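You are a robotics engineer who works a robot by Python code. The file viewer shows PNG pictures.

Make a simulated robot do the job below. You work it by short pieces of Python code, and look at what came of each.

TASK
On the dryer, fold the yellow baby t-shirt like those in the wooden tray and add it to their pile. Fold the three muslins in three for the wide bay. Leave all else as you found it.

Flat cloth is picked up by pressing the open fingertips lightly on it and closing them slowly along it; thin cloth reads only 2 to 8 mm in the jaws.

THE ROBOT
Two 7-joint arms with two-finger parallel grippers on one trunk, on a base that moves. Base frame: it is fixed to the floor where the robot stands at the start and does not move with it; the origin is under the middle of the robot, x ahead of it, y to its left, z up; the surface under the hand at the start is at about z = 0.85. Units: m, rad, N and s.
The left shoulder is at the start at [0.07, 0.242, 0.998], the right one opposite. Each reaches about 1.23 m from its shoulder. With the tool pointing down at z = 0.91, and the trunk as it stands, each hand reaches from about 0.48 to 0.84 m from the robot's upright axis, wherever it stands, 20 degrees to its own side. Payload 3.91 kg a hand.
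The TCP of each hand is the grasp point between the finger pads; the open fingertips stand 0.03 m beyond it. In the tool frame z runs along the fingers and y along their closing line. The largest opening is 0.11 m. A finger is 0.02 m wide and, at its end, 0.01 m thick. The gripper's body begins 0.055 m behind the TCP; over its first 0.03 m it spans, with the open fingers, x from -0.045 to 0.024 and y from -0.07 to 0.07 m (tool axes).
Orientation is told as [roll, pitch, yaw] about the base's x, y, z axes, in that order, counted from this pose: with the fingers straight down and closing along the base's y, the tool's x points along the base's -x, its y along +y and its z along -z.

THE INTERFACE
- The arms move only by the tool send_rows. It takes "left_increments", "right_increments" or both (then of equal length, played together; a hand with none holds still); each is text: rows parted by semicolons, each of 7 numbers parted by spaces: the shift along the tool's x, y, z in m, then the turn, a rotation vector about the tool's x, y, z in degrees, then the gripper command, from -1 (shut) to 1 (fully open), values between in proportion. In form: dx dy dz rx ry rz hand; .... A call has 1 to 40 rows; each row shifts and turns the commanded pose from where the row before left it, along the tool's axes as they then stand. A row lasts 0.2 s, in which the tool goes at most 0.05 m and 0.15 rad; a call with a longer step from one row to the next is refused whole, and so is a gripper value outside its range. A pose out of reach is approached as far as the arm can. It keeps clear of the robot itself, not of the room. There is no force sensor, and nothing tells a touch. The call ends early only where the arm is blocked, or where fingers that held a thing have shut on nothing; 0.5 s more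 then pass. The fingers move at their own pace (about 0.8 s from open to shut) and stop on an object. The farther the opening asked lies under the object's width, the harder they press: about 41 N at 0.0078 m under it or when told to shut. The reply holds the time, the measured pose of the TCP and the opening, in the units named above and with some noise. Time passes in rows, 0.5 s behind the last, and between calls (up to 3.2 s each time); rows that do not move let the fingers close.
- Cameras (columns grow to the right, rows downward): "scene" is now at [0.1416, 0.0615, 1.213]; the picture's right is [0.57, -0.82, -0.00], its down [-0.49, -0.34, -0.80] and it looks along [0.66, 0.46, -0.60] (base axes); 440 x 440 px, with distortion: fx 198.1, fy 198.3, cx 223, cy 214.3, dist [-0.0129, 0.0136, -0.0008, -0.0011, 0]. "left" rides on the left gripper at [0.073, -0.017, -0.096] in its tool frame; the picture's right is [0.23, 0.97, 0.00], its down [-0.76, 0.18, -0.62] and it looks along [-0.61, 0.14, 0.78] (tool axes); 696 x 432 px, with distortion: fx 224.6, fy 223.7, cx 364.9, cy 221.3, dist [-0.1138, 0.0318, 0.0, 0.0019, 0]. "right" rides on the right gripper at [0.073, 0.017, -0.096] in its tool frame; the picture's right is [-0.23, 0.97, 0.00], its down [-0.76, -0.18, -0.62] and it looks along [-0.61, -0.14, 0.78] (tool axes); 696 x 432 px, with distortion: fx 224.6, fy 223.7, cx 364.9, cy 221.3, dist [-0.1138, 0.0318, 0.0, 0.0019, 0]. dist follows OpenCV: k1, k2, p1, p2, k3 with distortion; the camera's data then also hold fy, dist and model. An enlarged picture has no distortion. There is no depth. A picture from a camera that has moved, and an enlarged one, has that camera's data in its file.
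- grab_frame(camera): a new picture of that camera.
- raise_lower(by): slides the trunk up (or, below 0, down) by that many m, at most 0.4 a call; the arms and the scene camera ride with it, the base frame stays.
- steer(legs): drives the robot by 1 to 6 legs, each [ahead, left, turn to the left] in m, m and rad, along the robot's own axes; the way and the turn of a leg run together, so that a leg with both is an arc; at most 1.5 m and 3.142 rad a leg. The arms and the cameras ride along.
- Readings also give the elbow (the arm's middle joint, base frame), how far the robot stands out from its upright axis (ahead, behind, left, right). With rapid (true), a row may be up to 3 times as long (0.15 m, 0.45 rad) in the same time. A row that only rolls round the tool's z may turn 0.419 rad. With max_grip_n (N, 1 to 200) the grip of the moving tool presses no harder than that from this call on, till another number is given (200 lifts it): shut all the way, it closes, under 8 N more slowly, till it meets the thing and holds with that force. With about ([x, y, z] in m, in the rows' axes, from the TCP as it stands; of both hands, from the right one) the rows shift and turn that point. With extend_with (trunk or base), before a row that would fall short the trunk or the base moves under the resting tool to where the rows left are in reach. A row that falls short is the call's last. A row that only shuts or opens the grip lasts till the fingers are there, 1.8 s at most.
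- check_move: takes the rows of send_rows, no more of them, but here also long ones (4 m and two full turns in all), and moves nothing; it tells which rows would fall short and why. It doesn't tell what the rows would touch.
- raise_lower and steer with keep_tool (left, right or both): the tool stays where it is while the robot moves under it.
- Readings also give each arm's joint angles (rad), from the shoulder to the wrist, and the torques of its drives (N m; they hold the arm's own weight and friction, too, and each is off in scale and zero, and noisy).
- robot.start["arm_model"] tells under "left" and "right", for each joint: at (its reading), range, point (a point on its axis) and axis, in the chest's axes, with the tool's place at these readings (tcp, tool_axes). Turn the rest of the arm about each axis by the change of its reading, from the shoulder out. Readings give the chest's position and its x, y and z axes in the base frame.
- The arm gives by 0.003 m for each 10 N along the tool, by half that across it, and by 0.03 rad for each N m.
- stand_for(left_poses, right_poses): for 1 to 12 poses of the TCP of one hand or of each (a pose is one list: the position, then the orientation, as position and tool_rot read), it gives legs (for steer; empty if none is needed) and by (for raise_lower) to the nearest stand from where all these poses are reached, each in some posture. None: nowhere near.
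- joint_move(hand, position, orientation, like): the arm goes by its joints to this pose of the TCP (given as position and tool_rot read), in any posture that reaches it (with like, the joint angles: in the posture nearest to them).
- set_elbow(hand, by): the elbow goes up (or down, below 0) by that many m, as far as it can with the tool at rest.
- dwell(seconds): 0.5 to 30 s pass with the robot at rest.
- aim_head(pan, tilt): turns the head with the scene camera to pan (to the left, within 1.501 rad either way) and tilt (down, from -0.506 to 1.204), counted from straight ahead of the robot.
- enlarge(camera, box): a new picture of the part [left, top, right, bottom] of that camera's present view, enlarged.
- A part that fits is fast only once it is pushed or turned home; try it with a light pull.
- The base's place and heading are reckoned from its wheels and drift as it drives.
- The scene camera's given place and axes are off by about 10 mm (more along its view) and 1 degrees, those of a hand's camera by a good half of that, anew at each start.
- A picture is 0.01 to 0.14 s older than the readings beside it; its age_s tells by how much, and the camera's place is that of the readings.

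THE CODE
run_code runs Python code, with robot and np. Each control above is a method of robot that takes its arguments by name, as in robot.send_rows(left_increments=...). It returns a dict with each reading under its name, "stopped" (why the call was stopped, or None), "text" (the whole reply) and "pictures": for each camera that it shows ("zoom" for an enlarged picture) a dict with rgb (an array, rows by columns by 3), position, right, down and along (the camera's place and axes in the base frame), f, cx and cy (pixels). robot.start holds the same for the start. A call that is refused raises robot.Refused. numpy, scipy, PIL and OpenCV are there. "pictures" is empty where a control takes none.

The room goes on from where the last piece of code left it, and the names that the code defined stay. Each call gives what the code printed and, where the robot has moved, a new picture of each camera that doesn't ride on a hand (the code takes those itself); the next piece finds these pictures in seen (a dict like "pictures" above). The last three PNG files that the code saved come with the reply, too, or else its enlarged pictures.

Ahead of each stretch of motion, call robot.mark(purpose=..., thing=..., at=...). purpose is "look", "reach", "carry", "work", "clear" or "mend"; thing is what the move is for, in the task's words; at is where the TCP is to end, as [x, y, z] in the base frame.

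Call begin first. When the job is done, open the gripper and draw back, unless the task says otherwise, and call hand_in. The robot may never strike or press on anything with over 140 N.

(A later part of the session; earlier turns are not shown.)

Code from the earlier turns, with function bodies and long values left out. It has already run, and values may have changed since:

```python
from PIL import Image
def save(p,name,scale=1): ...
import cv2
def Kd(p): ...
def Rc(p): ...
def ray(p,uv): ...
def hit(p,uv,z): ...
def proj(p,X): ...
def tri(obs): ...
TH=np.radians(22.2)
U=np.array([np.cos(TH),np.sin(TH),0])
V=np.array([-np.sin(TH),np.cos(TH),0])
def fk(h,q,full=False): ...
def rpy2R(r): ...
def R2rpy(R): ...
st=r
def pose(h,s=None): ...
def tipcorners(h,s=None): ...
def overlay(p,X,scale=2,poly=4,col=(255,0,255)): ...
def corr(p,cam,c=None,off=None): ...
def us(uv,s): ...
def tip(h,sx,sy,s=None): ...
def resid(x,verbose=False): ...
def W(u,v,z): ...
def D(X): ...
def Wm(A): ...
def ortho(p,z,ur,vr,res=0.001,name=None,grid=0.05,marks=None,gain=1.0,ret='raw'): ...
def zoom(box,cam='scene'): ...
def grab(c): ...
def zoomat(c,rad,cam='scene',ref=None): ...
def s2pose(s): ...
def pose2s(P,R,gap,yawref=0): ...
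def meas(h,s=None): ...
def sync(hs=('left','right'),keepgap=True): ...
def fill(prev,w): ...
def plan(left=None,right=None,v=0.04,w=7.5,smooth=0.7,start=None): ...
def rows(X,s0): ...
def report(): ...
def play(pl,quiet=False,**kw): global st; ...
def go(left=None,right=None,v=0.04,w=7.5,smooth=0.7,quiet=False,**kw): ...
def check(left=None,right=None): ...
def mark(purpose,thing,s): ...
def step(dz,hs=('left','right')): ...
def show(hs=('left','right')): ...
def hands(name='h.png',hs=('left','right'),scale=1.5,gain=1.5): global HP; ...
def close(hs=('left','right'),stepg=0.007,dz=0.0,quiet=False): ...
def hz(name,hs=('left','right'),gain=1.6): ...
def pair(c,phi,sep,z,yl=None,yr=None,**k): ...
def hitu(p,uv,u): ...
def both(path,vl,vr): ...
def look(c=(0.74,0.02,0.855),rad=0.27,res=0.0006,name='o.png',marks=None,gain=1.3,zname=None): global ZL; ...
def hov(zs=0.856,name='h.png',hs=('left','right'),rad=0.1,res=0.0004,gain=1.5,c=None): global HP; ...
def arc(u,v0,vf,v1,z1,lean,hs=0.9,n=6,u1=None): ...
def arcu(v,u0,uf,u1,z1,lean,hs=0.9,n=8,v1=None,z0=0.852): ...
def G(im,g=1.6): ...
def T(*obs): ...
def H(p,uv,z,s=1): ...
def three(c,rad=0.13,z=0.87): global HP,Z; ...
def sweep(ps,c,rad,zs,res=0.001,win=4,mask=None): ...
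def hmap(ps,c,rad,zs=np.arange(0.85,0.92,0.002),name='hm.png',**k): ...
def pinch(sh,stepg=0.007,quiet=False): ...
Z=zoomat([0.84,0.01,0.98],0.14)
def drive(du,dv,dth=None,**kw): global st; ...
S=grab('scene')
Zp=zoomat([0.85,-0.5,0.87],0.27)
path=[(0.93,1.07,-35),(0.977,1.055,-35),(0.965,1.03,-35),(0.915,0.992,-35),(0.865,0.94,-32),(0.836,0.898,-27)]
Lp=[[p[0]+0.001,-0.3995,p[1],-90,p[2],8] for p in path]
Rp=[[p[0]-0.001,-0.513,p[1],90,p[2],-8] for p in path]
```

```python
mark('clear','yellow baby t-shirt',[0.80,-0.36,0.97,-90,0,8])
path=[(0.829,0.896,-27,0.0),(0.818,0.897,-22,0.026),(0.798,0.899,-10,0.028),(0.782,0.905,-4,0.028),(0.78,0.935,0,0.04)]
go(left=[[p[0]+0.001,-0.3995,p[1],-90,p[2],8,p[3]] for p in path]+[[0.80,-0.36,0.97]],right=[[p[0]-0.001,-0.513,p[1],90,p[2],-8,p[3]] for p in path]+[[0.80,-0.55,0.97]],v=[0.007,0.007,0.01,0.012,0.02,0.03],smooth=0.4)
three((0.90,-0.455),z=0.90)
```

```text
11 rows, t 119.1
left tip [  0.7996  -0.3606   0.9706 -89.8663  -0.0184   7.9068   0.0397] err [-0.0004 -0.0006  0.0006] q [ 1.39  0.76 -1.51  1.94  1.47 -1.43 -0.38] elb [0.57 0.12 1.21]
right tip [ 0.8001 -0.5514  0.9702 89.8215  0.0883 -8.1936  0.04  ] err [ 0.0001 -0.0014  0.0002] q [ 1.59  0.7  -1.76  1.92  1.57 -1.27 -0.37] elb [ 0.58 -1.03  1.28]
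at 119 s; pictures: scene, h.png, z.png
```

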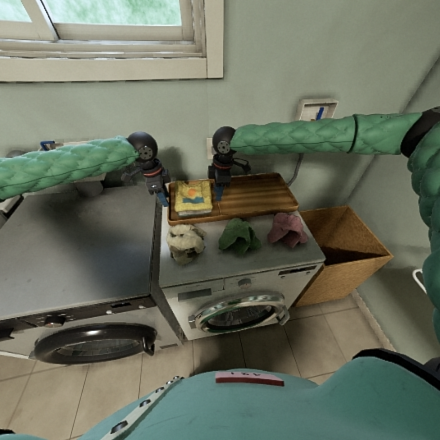

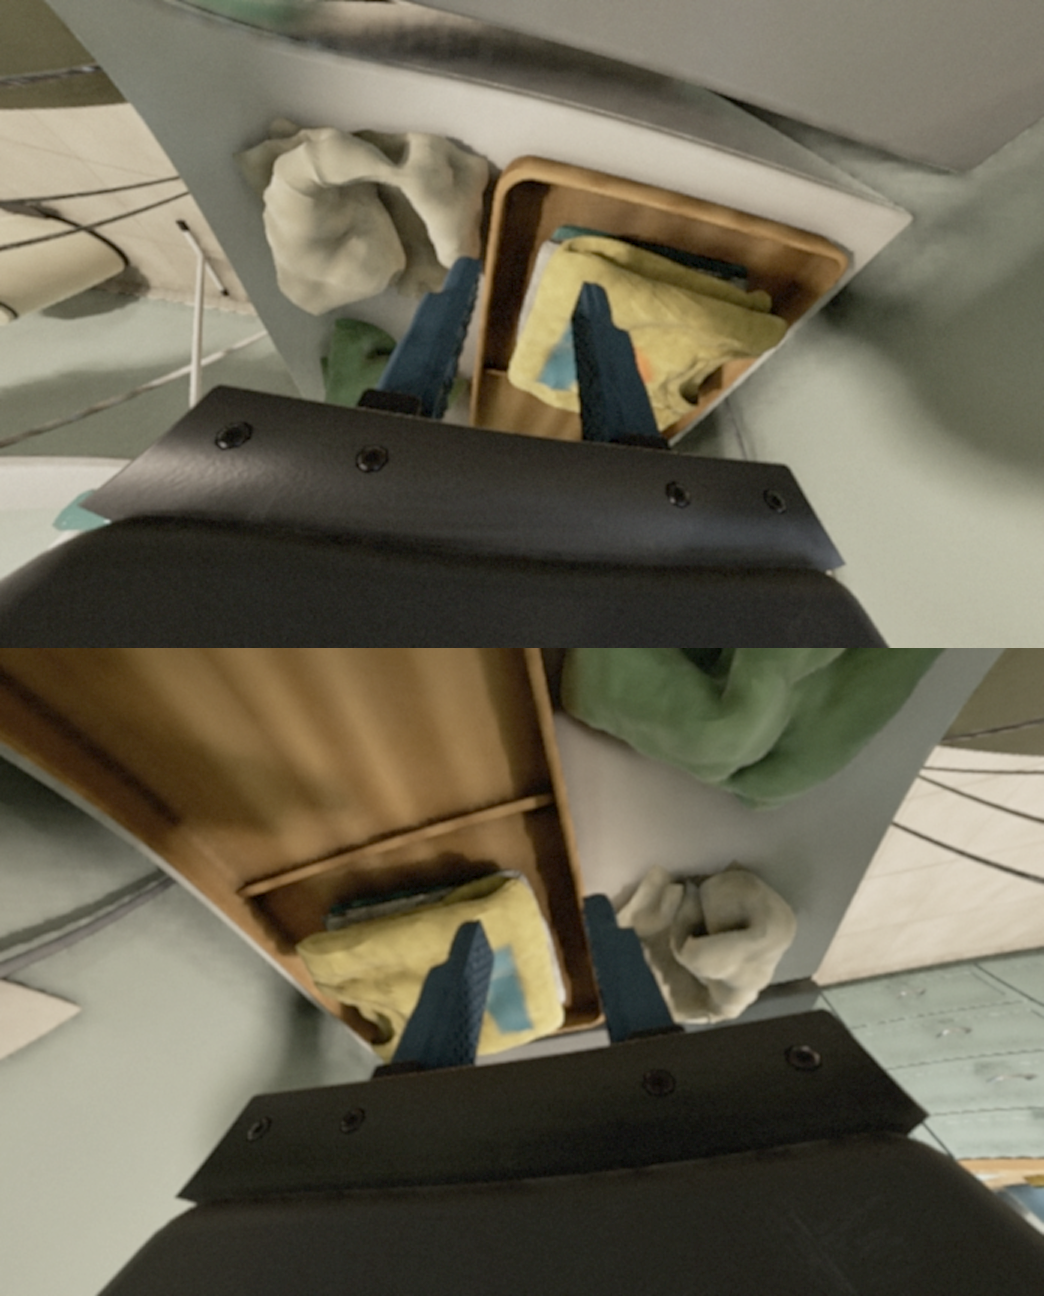

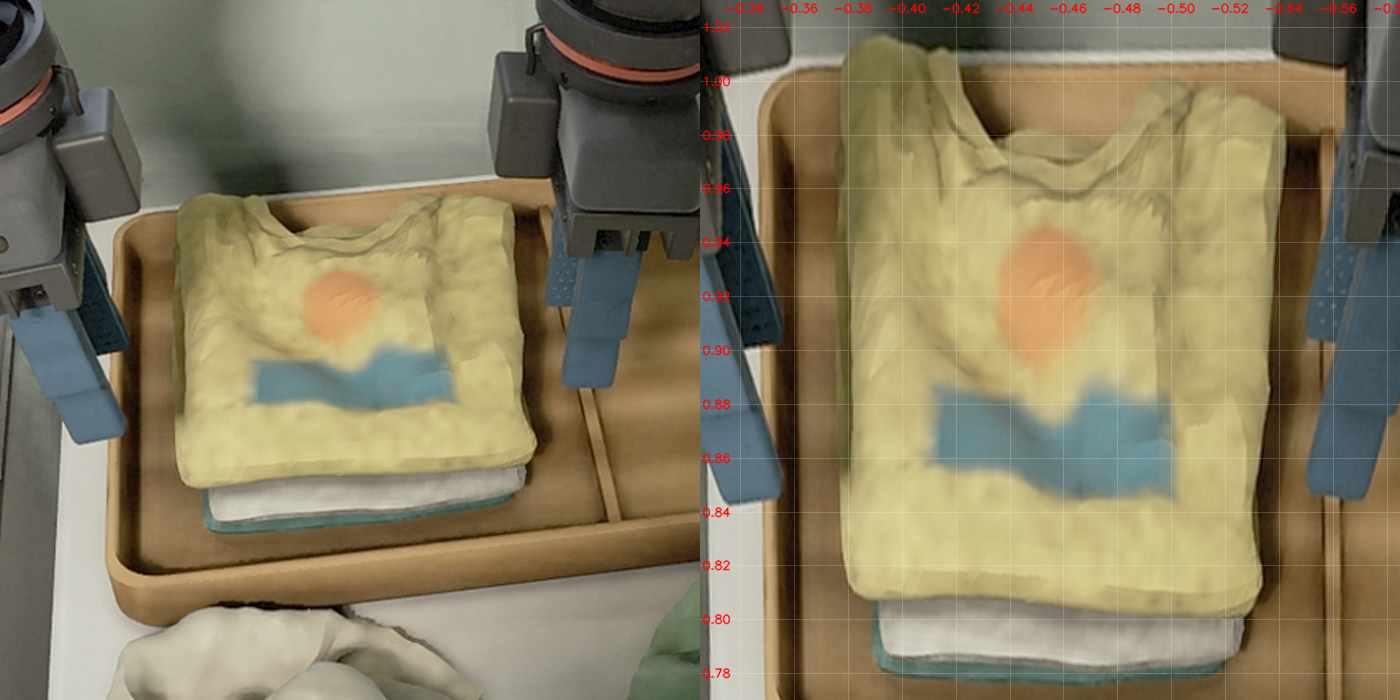

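```python
s7=700/440
a=zoomat([0.92,-0.455,0.9],0.1,'left'); b=zoomat([0.92,-0.455,0.9],0.1,'right')
Image.fromarray(G(np.vstack([a['rgb'],b['rgb']]),1.2)).resize((1044,1296),Image.LANCZOS).save('h.png')
print(T((Z,us((185,197),s7)),(HP['left'],us((785,320),1.5))),T((Z,us((510,203),s7)),(HP['right'],us((302,942-648),1.5))))
print('blue LB',T((Z,us((249,403),s7)),(HP['right'],us((503,1031-648),1.5))),'blue RB',T((Z,us((456,402),s7)),(HP['right'],us((508,945-648),1.5))))
print('fold L',T((Z,us((183,475),s7)),(HP['left'],us((565,240),1.5))),'fold R',T((Z,us((535,448),s7)),(HP['right'],us((515,880-648),1.5))))
```

```text
(array([ 0.9799, -0.3842,  0.92  ]), array([0.0047, 0.0047])) (array([ 0.9546, -0.5401,  0.9201]), array([0.0033, 0.0033]))
blue LB (array([ 0.8591, -0.408 ,  0.9074]), array([0.0065, 0.0065])) blue RB (array([ 0.8287, -0.5005,  0.915 ]), array([0., 0.]))
fold L (array([ 0.8215, -0.3787,  0.8936]), array([0.0015, 0.0015])) fold R (array([ 0.8149, -0.5332,  0.8954]), array([0.0002, 0.0002]))
at 119 s; pictures: h.png
```

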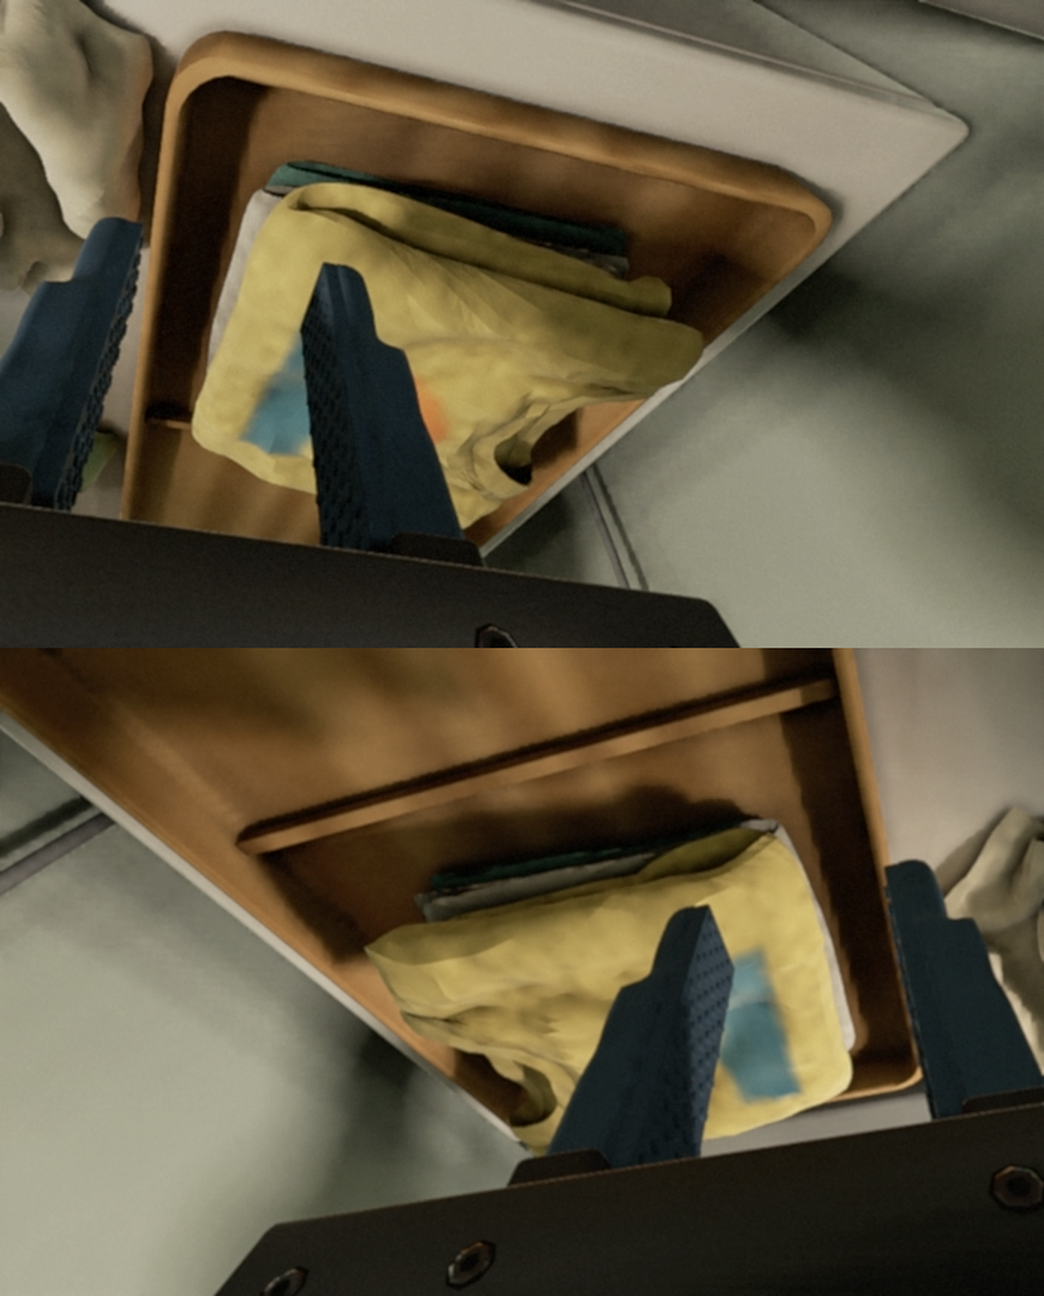

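```python
mark('work','yellow baby t-shirt',[0.935,-0.399,0.886,-90,0,8])
go(left=[[0.92,-0.395,0.955],[0.935,-0.399,0.93],[None,None,0.886]],right=[[0.915,-0.52,0.955],[0.925,-0.516,0.93],[None,None,0.886]],v=[0.035,0.02,0.012],smooth=0.5)
mark('clear','yellow baby t-shirt',[0.80,-0.33,0.99,-90,0,8])
go(left=[[None,None,0.94],[0.88,-0.37,0.975],[0.76,-0.30,0.99]],right=[[None,None,0.94],[0.88,-0.54,0.975],[0.76,-0.57,1.0]],v=[0.018,0.03,0.04],smooth=0.5)
three((0.90,-0.455),z=0.90)
```

```text
10 rows, t 121.4
left tip [  0.9346  -0.4004   0.8877 -89.9236  -0.0104   7.7922   0.0397] err [-0.0004 -0.0014  0.0017] q [ 1.33  0.55 -1.53  1.53  1.44 -1.36 -0.58] elb [0.62 0.03 1.17]
right tip [ 0.9251 -0.5176  0.8875 89.8132 -0.0267 -8.1933  0.0397] err [ 0.0001 -0.0016  0.0015] q [ 1.48  0.52 -1.76  1.54  1.57 -1.22 -0.56] elb [ 0.63 -0.94  1.23]
11 rows, t 124.1
left tip [  0.7593  -0.3005   0.99   -89.8012  -0.1409   7.7918   0.0397] err [-0.0007 -0.0005 -0.    ] q [ 1.4   0.89 -1.5   2.06  1.49 -1.44 -0.4 ] elb [0.52 0.17 1.22]
right tip [ 0.7602 -0.5712  0.9992 89.8132 -0.0263 -8.0787  0.04  ] err [ 0.0002 -0.0012 -0.0008] q [ 1.62  0.77 -1.74  2.03  1.58 -1.3  -0.33] elb [ 0.55 -1.06  1.29]
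at 124 s; pictures: scene, h.png, z.png
```

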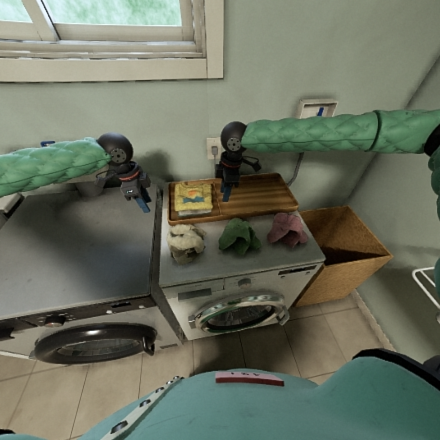

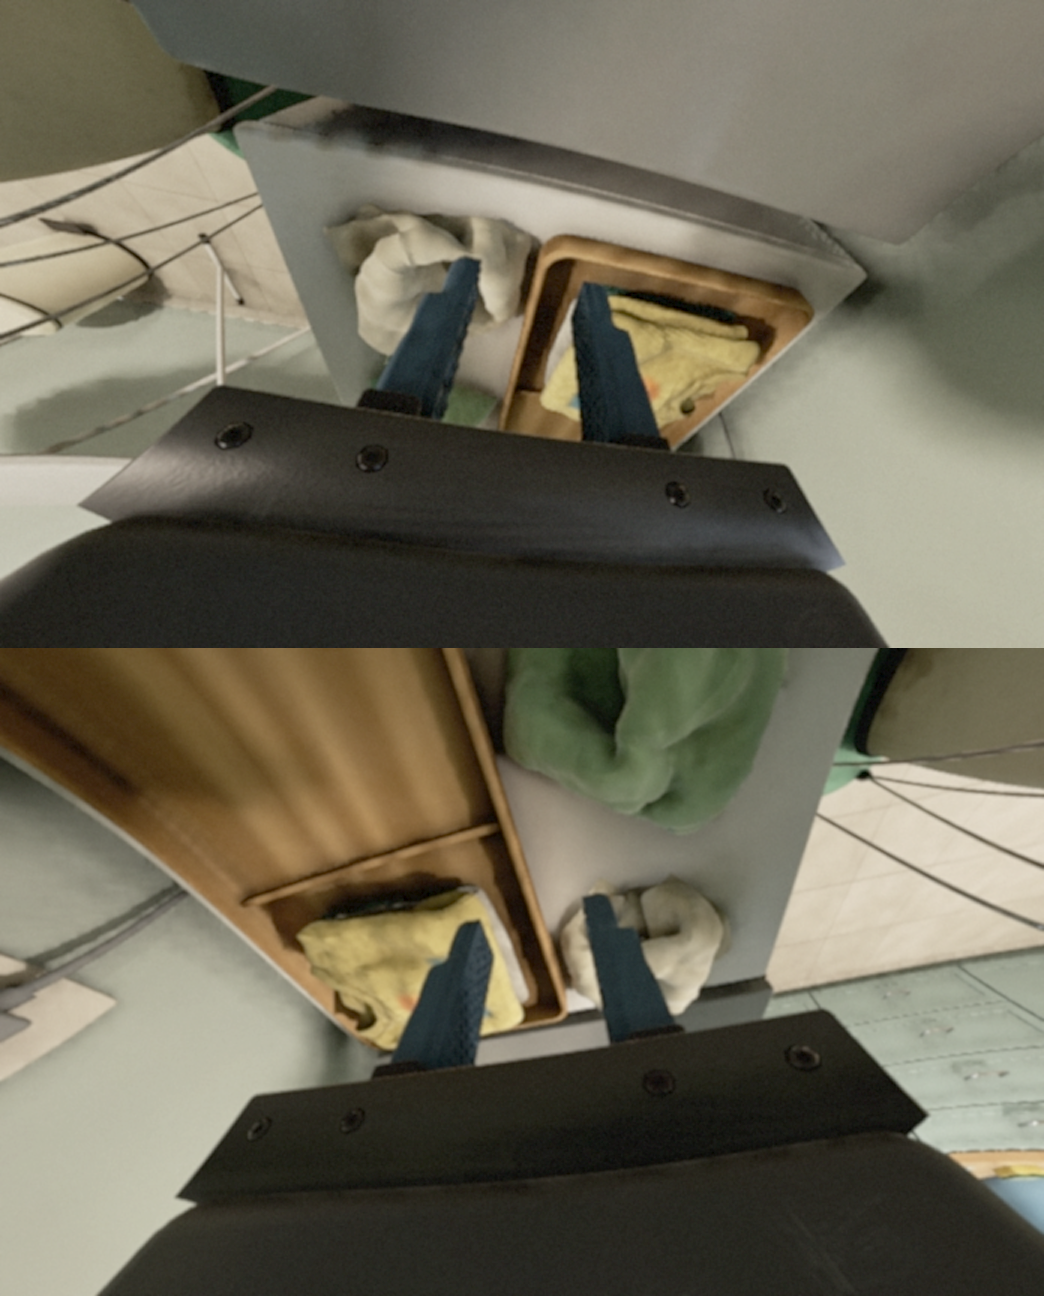

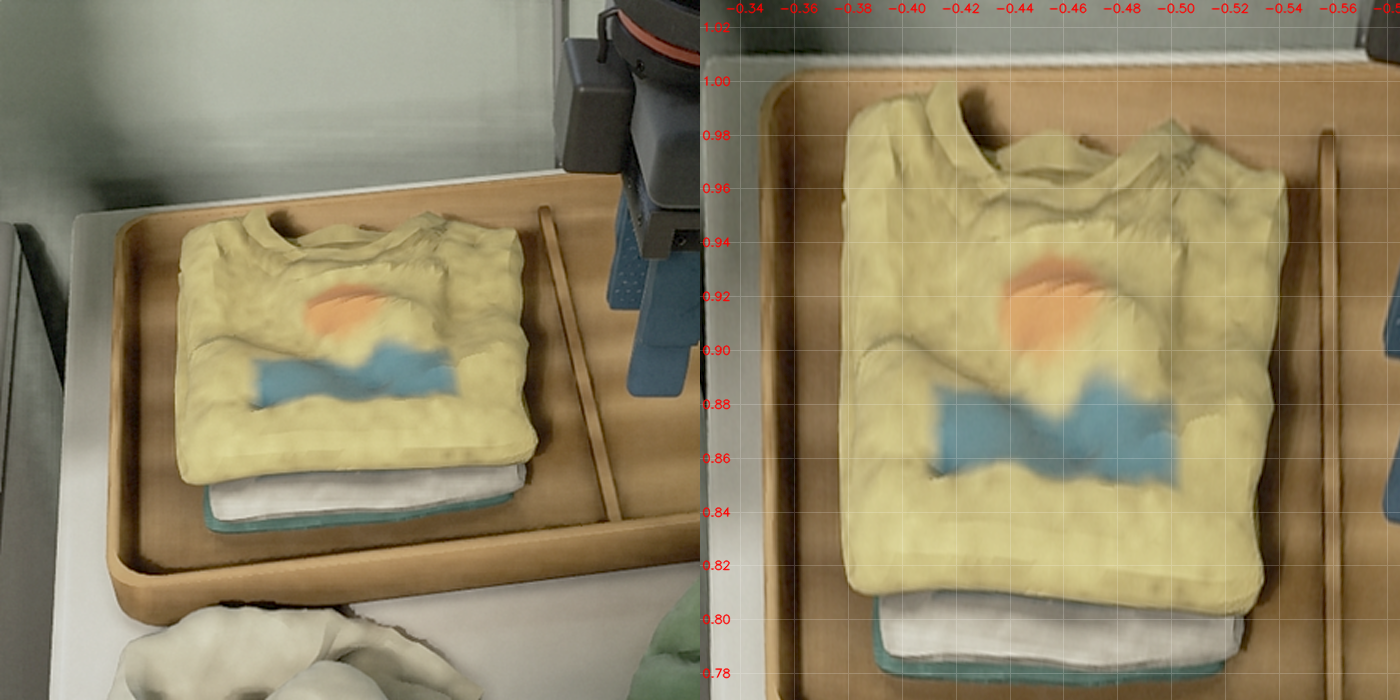

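```python
Zc=zoomat([0.66,-0.42,0.88],0.09); a=zoomat([0.66,-0.42,0.88],0.08,'left'); b=zoomat([0.66,-0.42,0.88],0.08,'right')
Zg=zoomat([0.66,-0.61,0.88],0.09); Zk=zoomat([0.66,-0.80,0.88],0.09)
def rs(im,w,h): return cv2.resize(G(im,1.3),(w,h),interpolation=cv2.INTER_CUBIC)
Image.fromarray(np.vstack([rs(a['rgb'],1044,648),rs(b['rgb'],1044,648)])).save('h.png')
Image.fromarray(rs(Zc['rgb'],900,900)).save('z.png')
Image.fromarray(np.hstack([rs(Zg['rgb'],700,700),rs(Zk['rgb'],700,700)])).save('z2.png')
```

```text
at 124 s; pictures: h.png, z.png, z2.png
```

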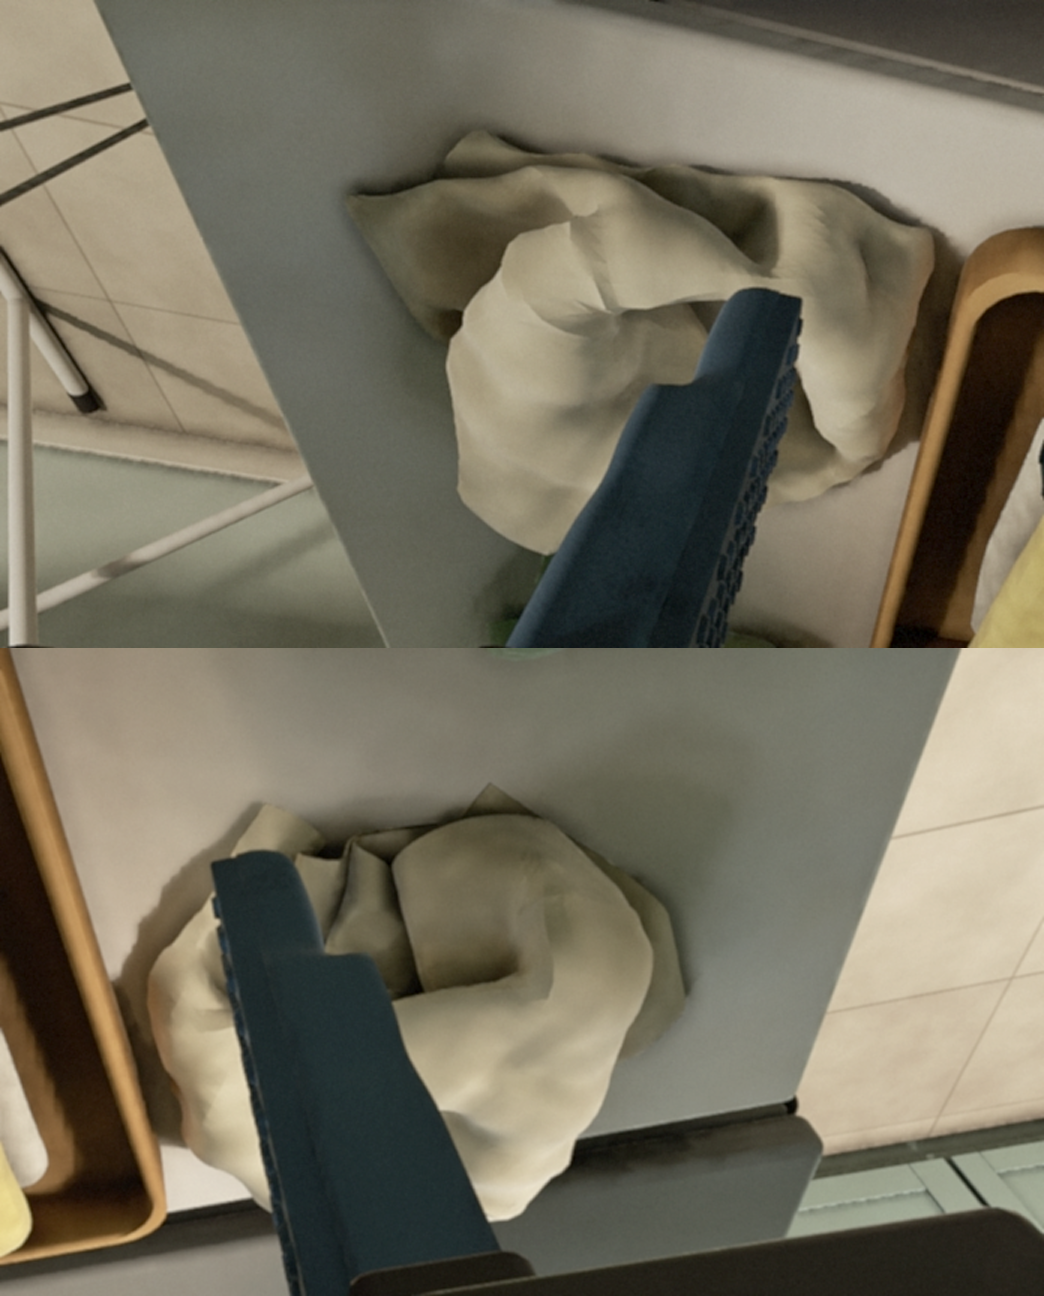

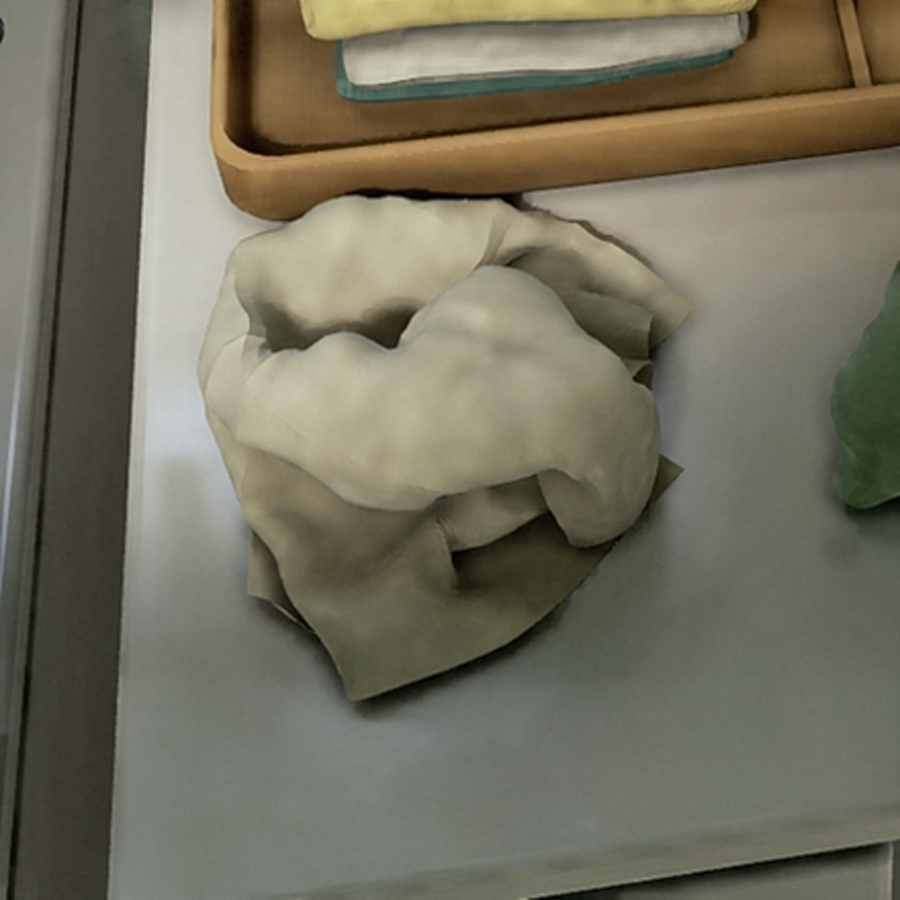

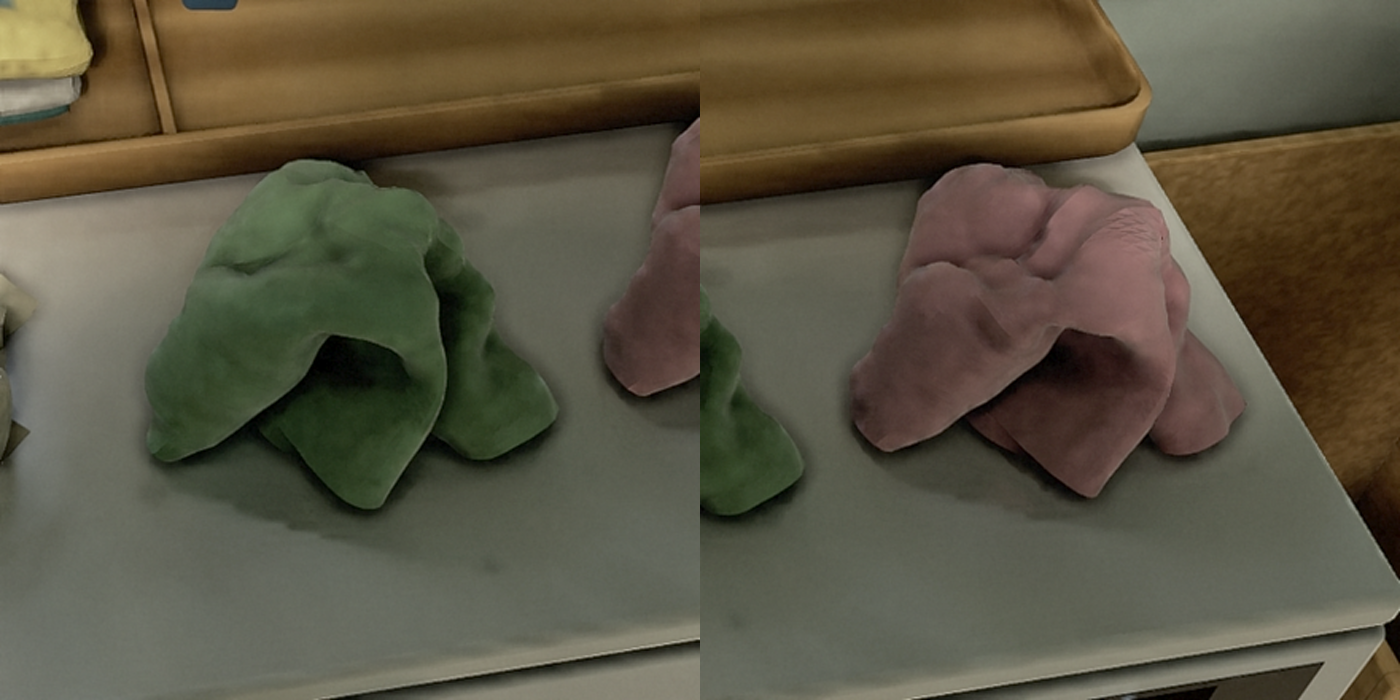

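```python
s9=900/440
print('A',T((Zc,us((355,701),s9)),(a,us((345,198),1.5)),(b,us((686,997-648),1.5))))
print('B',T((Zc,us((683,470),s9)),(b,us((490,783-648),1.5))))
print('C',T((Zc,us((250,595),s9)),(a,us((480,130),1.5))))
print('D',T((Zc,us((693,305),s9)),(b,us((265,803-648),1.5))))
print('top',T((Zc,us((440,497),s9)),(a,us((448,370),1.5))))
ortho(Zc,0.86,(0.53,0.79),(-0.55,-0.29),0.0003,'o.png',grid=0.02,gain=1.4);
```

```text
A (array([ 0.5873, -0.3876,  0.8519]), array([0.0017, 0.001 , 0.0023]))
B (array([ 0.6549, -0.487 ,  0.85  ]), array([0.0004, 0.0004]))
C (array([ 0.6305, -0.3559,  0.8495]), array([0.0002, 0.0002]))
D (array([ 0.7174, -0.4971,  0.8516]), array([0.0001, 0.0001]))
top (array([ 0.6285, -0.4156,  0.8885]), array([0.0013, 0.0013]))
at 124 s; pictures: o.png
```

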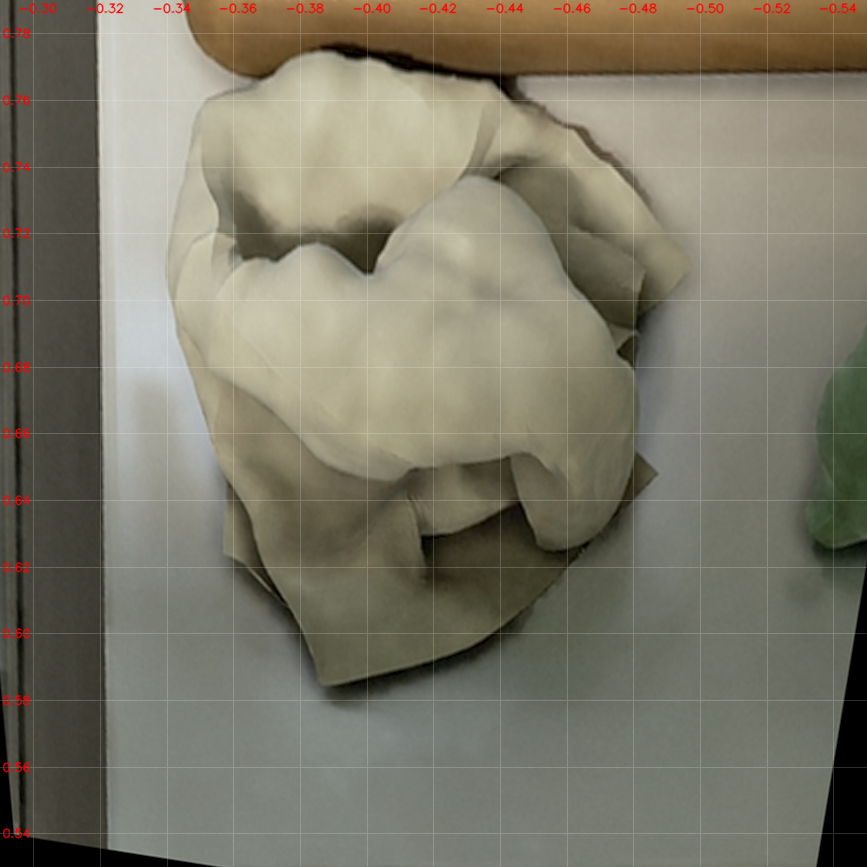

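```python
mark('reach','cream muslin',[0.599,-0.3935,0.852,65])
go(right=[[0.62,-0.43,0.96,65,0,0,0.032],[0.598,-0.3935,0.92],[0.598,-0.3935,0.885]],left=[[0.72,-0.18,1.02,-90,0,5],[0.70,-0.12,1.03,-90,0,0],[0.70,-0.11,1.03]],v=[0.04,0.03,0.02])
hov(0.855,hs=('right',),rad=0.08,res=0.00025)
```

```text
11 rows, t 127.3
left tip [  0.6999  -0.1118   1.0309 -89.9236  -0.0002   0.1146   0.0397] err [-0.0001 -0.0018  0.0009] q [ 1.45  1.23 -1.48  2.18  1.52 -1.57 -0.6 ] elb [0.37 0.27 1.26]
right tip [ 0.5973 -0.3948  0.8852 65.1188  0.      0.      0.034 ] err [-0.0007 -0.0013  0.0002] q [ 1.5   0.38 -1.87  2.14  1.33 -1.34  0.65] elb [ 0.66 -0.88  1.23]
at 127 s; pictures: scene, h.png
```

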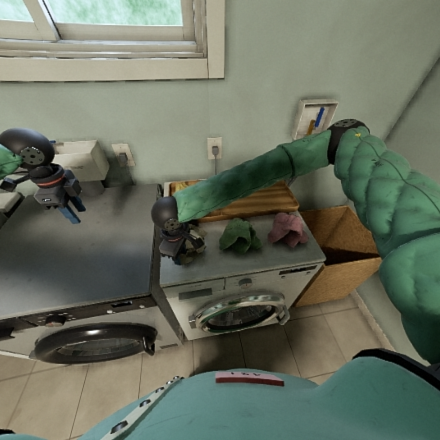

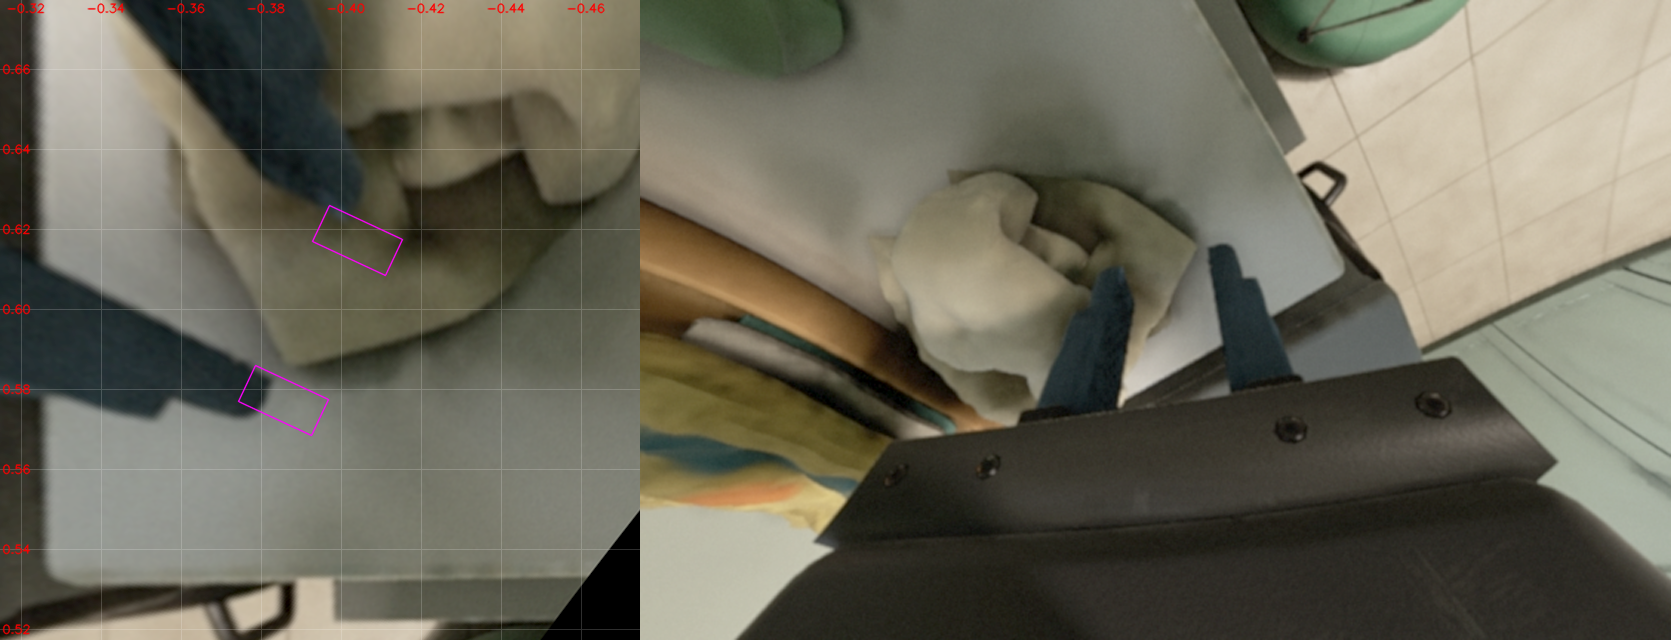

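```python
b=zoom([190,90,400,240],'right'); Image.fromarray(cv2.resize(G(b['rgb'],1.5),None,fx=2,fy=2,interpolation=cv2.INTER_CUBIC)).save('h.png')
```

```text
at 127 s; pictures: h.png
```

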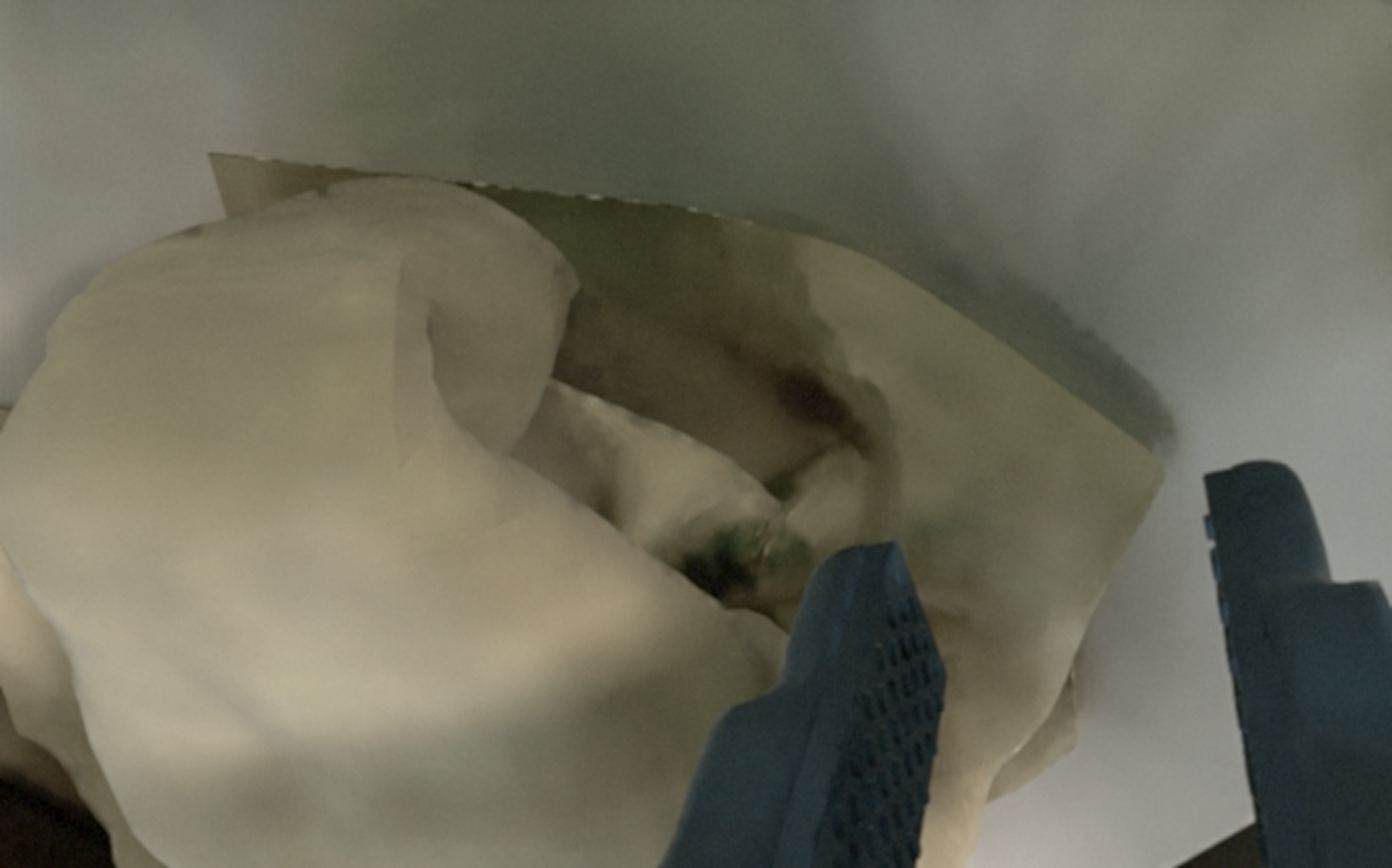

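```python
go(right=[[0.597,-0.392,0.858],[None,None,0.849]],v=[0.02,0.008],smooth=0.4)
pinch({'right':(0.906*0.013,-0.423*0.013)}); hz('h1.png',('right',))
```

```text
4 rows, t 128.4
left tip [  0.6996  -0.1117   1.0304 -89.9236  -0.0002   0.1146   0.0397] err [-0.0004 -0.0017  0.0004] q [ 1.45  1.23 -1.48  2.18  1.52 -1.57 -0.6 ] elb [0.37 0.27 1.26]
right tip [ 0.597  -0.3933  0.8505 65.1188  0.      0.      0.034 ] err [ 0.     -0.0013  0.0015] q [ 1.46  0.37 -1.9   2.12  1.28 -1.32  0.65] elb [ 0.66 -0.87  1.21]
7 rows, t 129.9
left tip [  0.6996  -0.1116   1.0303 -89.9236  -0.0002   0.1146   0.0397] err [-0.0004 -0.0016  0.0003] q [ 1.45  1.23 -1.48  2.18  1.52 -1.57 -0.6 ] elb [0.37 0.27 1.26]
right tip [ 0.6082 -0.3988  0.8509 65.1188 -0.0723 -0.1559  0.0019] err [-0.0006 -0.0013  0.0019] q [ 1.46  0.39 -1.89  2.1   1.28 -1.31  0.63] elb [ 0.65 -0.88  1.21]
at 130 s; pictures: scene, h1.png
```

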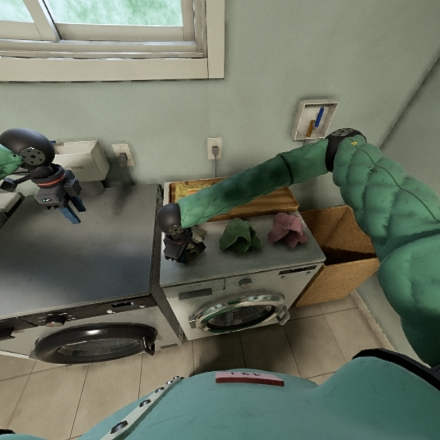

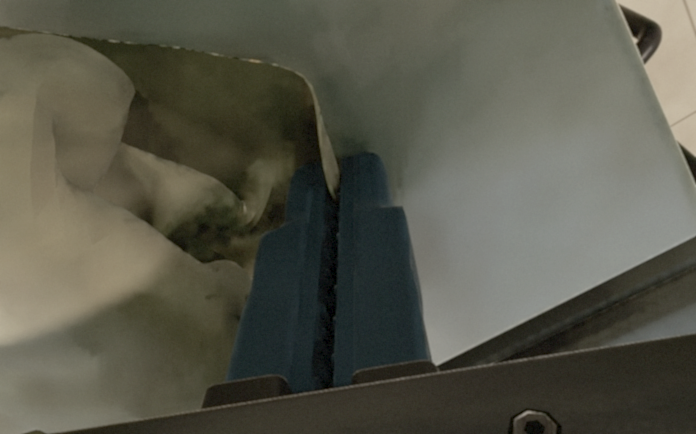

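```python
mark('carry','cream muslin',[0.68,-0.37,1.30,65,-20,-15])
go(right=[[0.612,-0.40,0.92],[0.64,-0.40,1.12,None,-8,-8],[0.68,-0.37,1.30,None,-15,-15]],v=[0.02,0.04,0.04])
S=grab('scene'); save(S,'s.png',2.2); hands()
```

```text
15 rows, t 133.5
left tip [  0.7001  -0.1118   1.0301 -89.9236  -0.0002   0.1146   0.0397] err [ 0.0001 -0.0018  0.0001] q [ 1.46  1.23 -1.49  2.18  1.52 -1.57 -0.6 ] elb [0.37 0.27 1.26]
right tip [  0.6803  -0.3719   1.2997  65.0457 -15.0181 -14.9397   0.0019] err [ 0.0003 -0.0019 -0.0003] q [ 1.9   0.48 -1.43  2.09  1.69 -1.42  0.51] elb [ 0.61 -0.93  1.45]
at 134 s; pictures: scene, s.png, h.png
```

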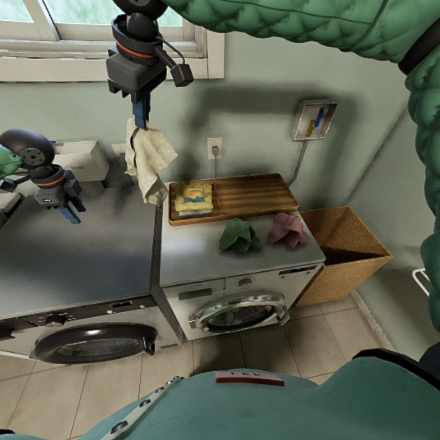

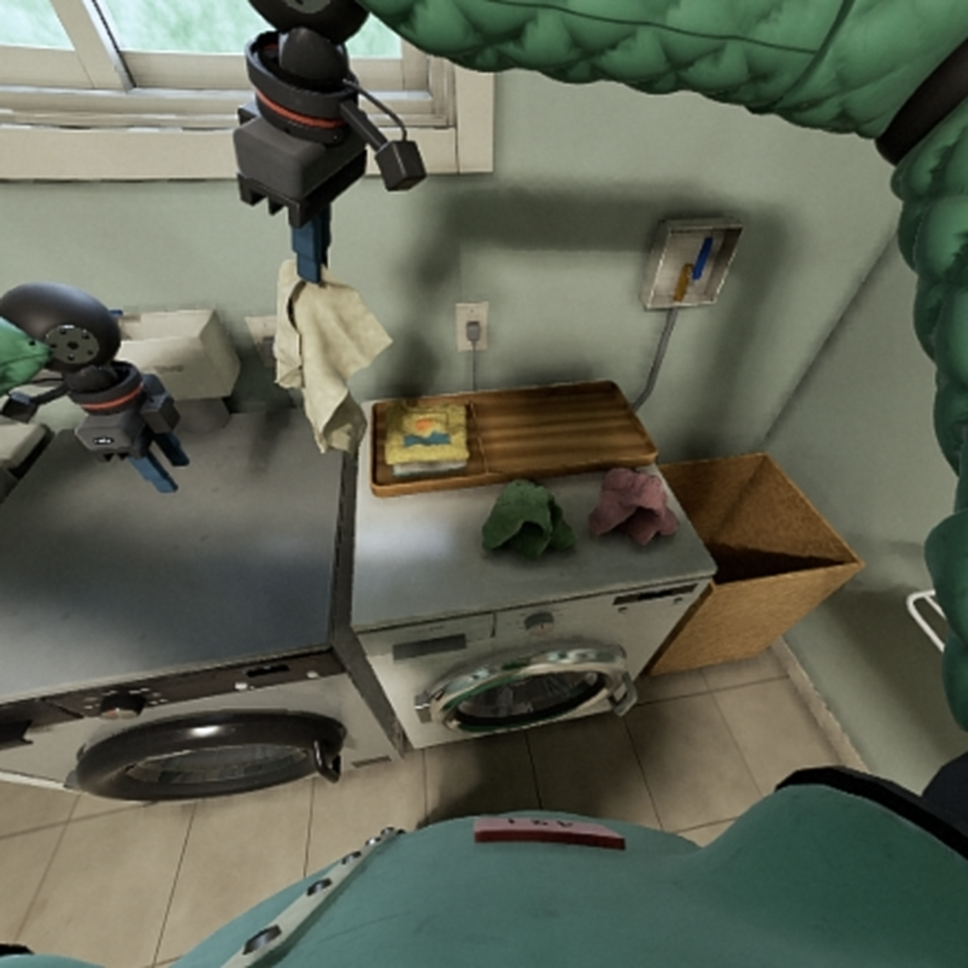

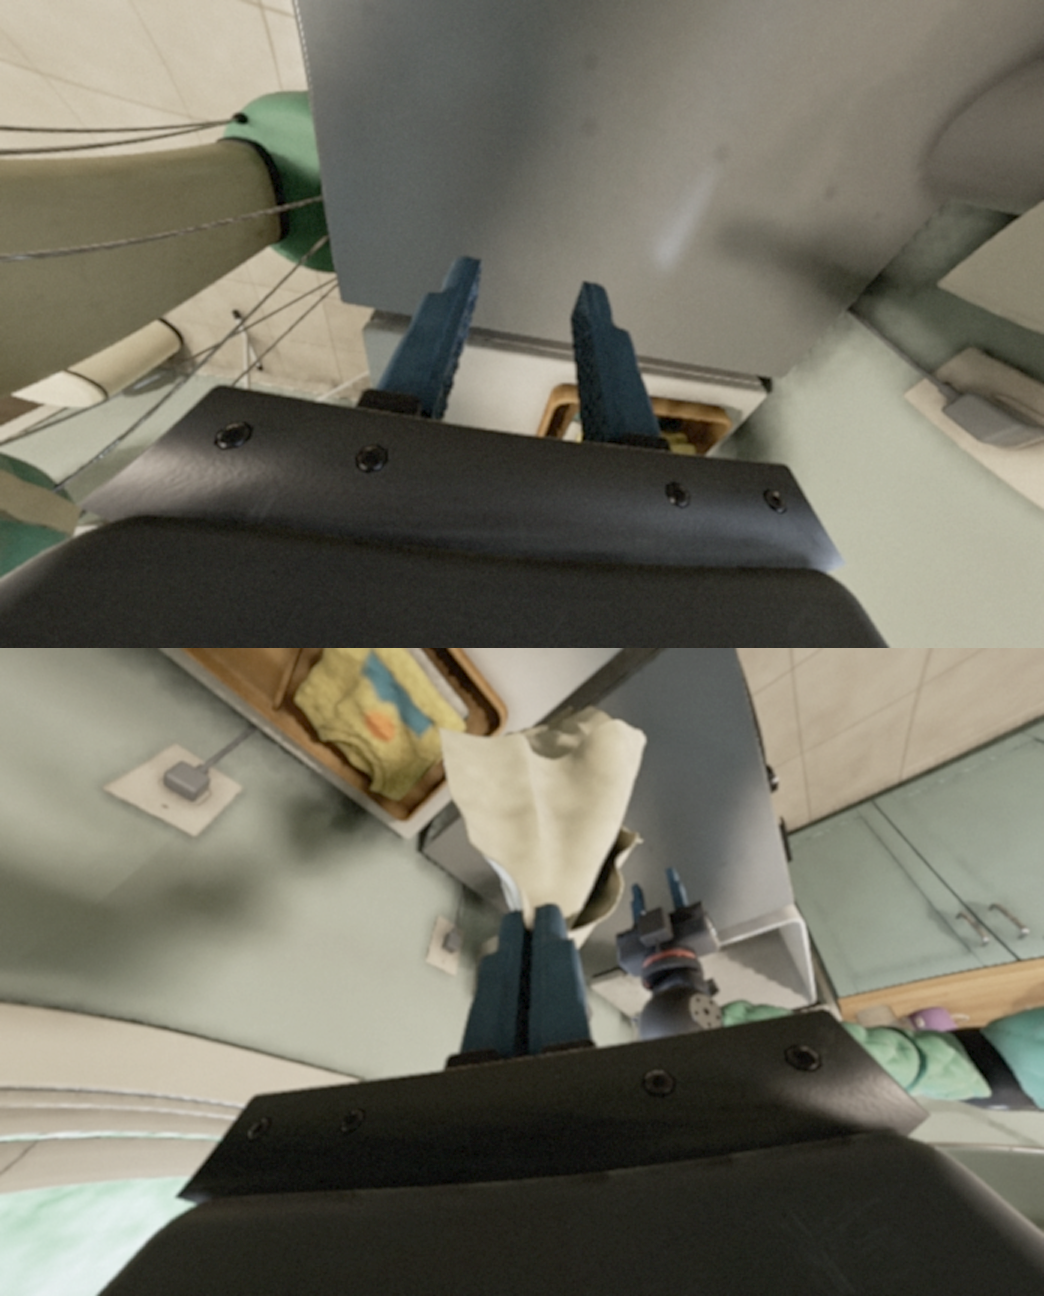

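```python
Zh=zoom([95,105,205,215]); b=zoom([270,20,460,210],'right')
Image.fromarray(cv2.resize(Zh['rgb'].astype(np.uint8),None,fx=2.4,fy=2.4,interpolation=cv2.INTER_CUBIC)).save('z.png')
Image.fromarray(cv2.resize(b['rgb'].astype(np.uint8),None,fx=2,fy=2,interpolation=cv2.INTER_CUBIC)).save('h.png')
print(T((S,us((392,340),2.2)),(HP['right'],us((441,728-648),1.5))))
print(hitu(S,us([(335,450),(285,387)],2.2),0.69))
```

```text
(array([ 0.6894, -0.4345,  1.2183]), array([0.0012, 0.0012]))
[[ 0.69   -0.334   1.0584]
 [ 0.69   -0.3018  1.1665]]
at 137 s; pictures: z.png, h.png
```

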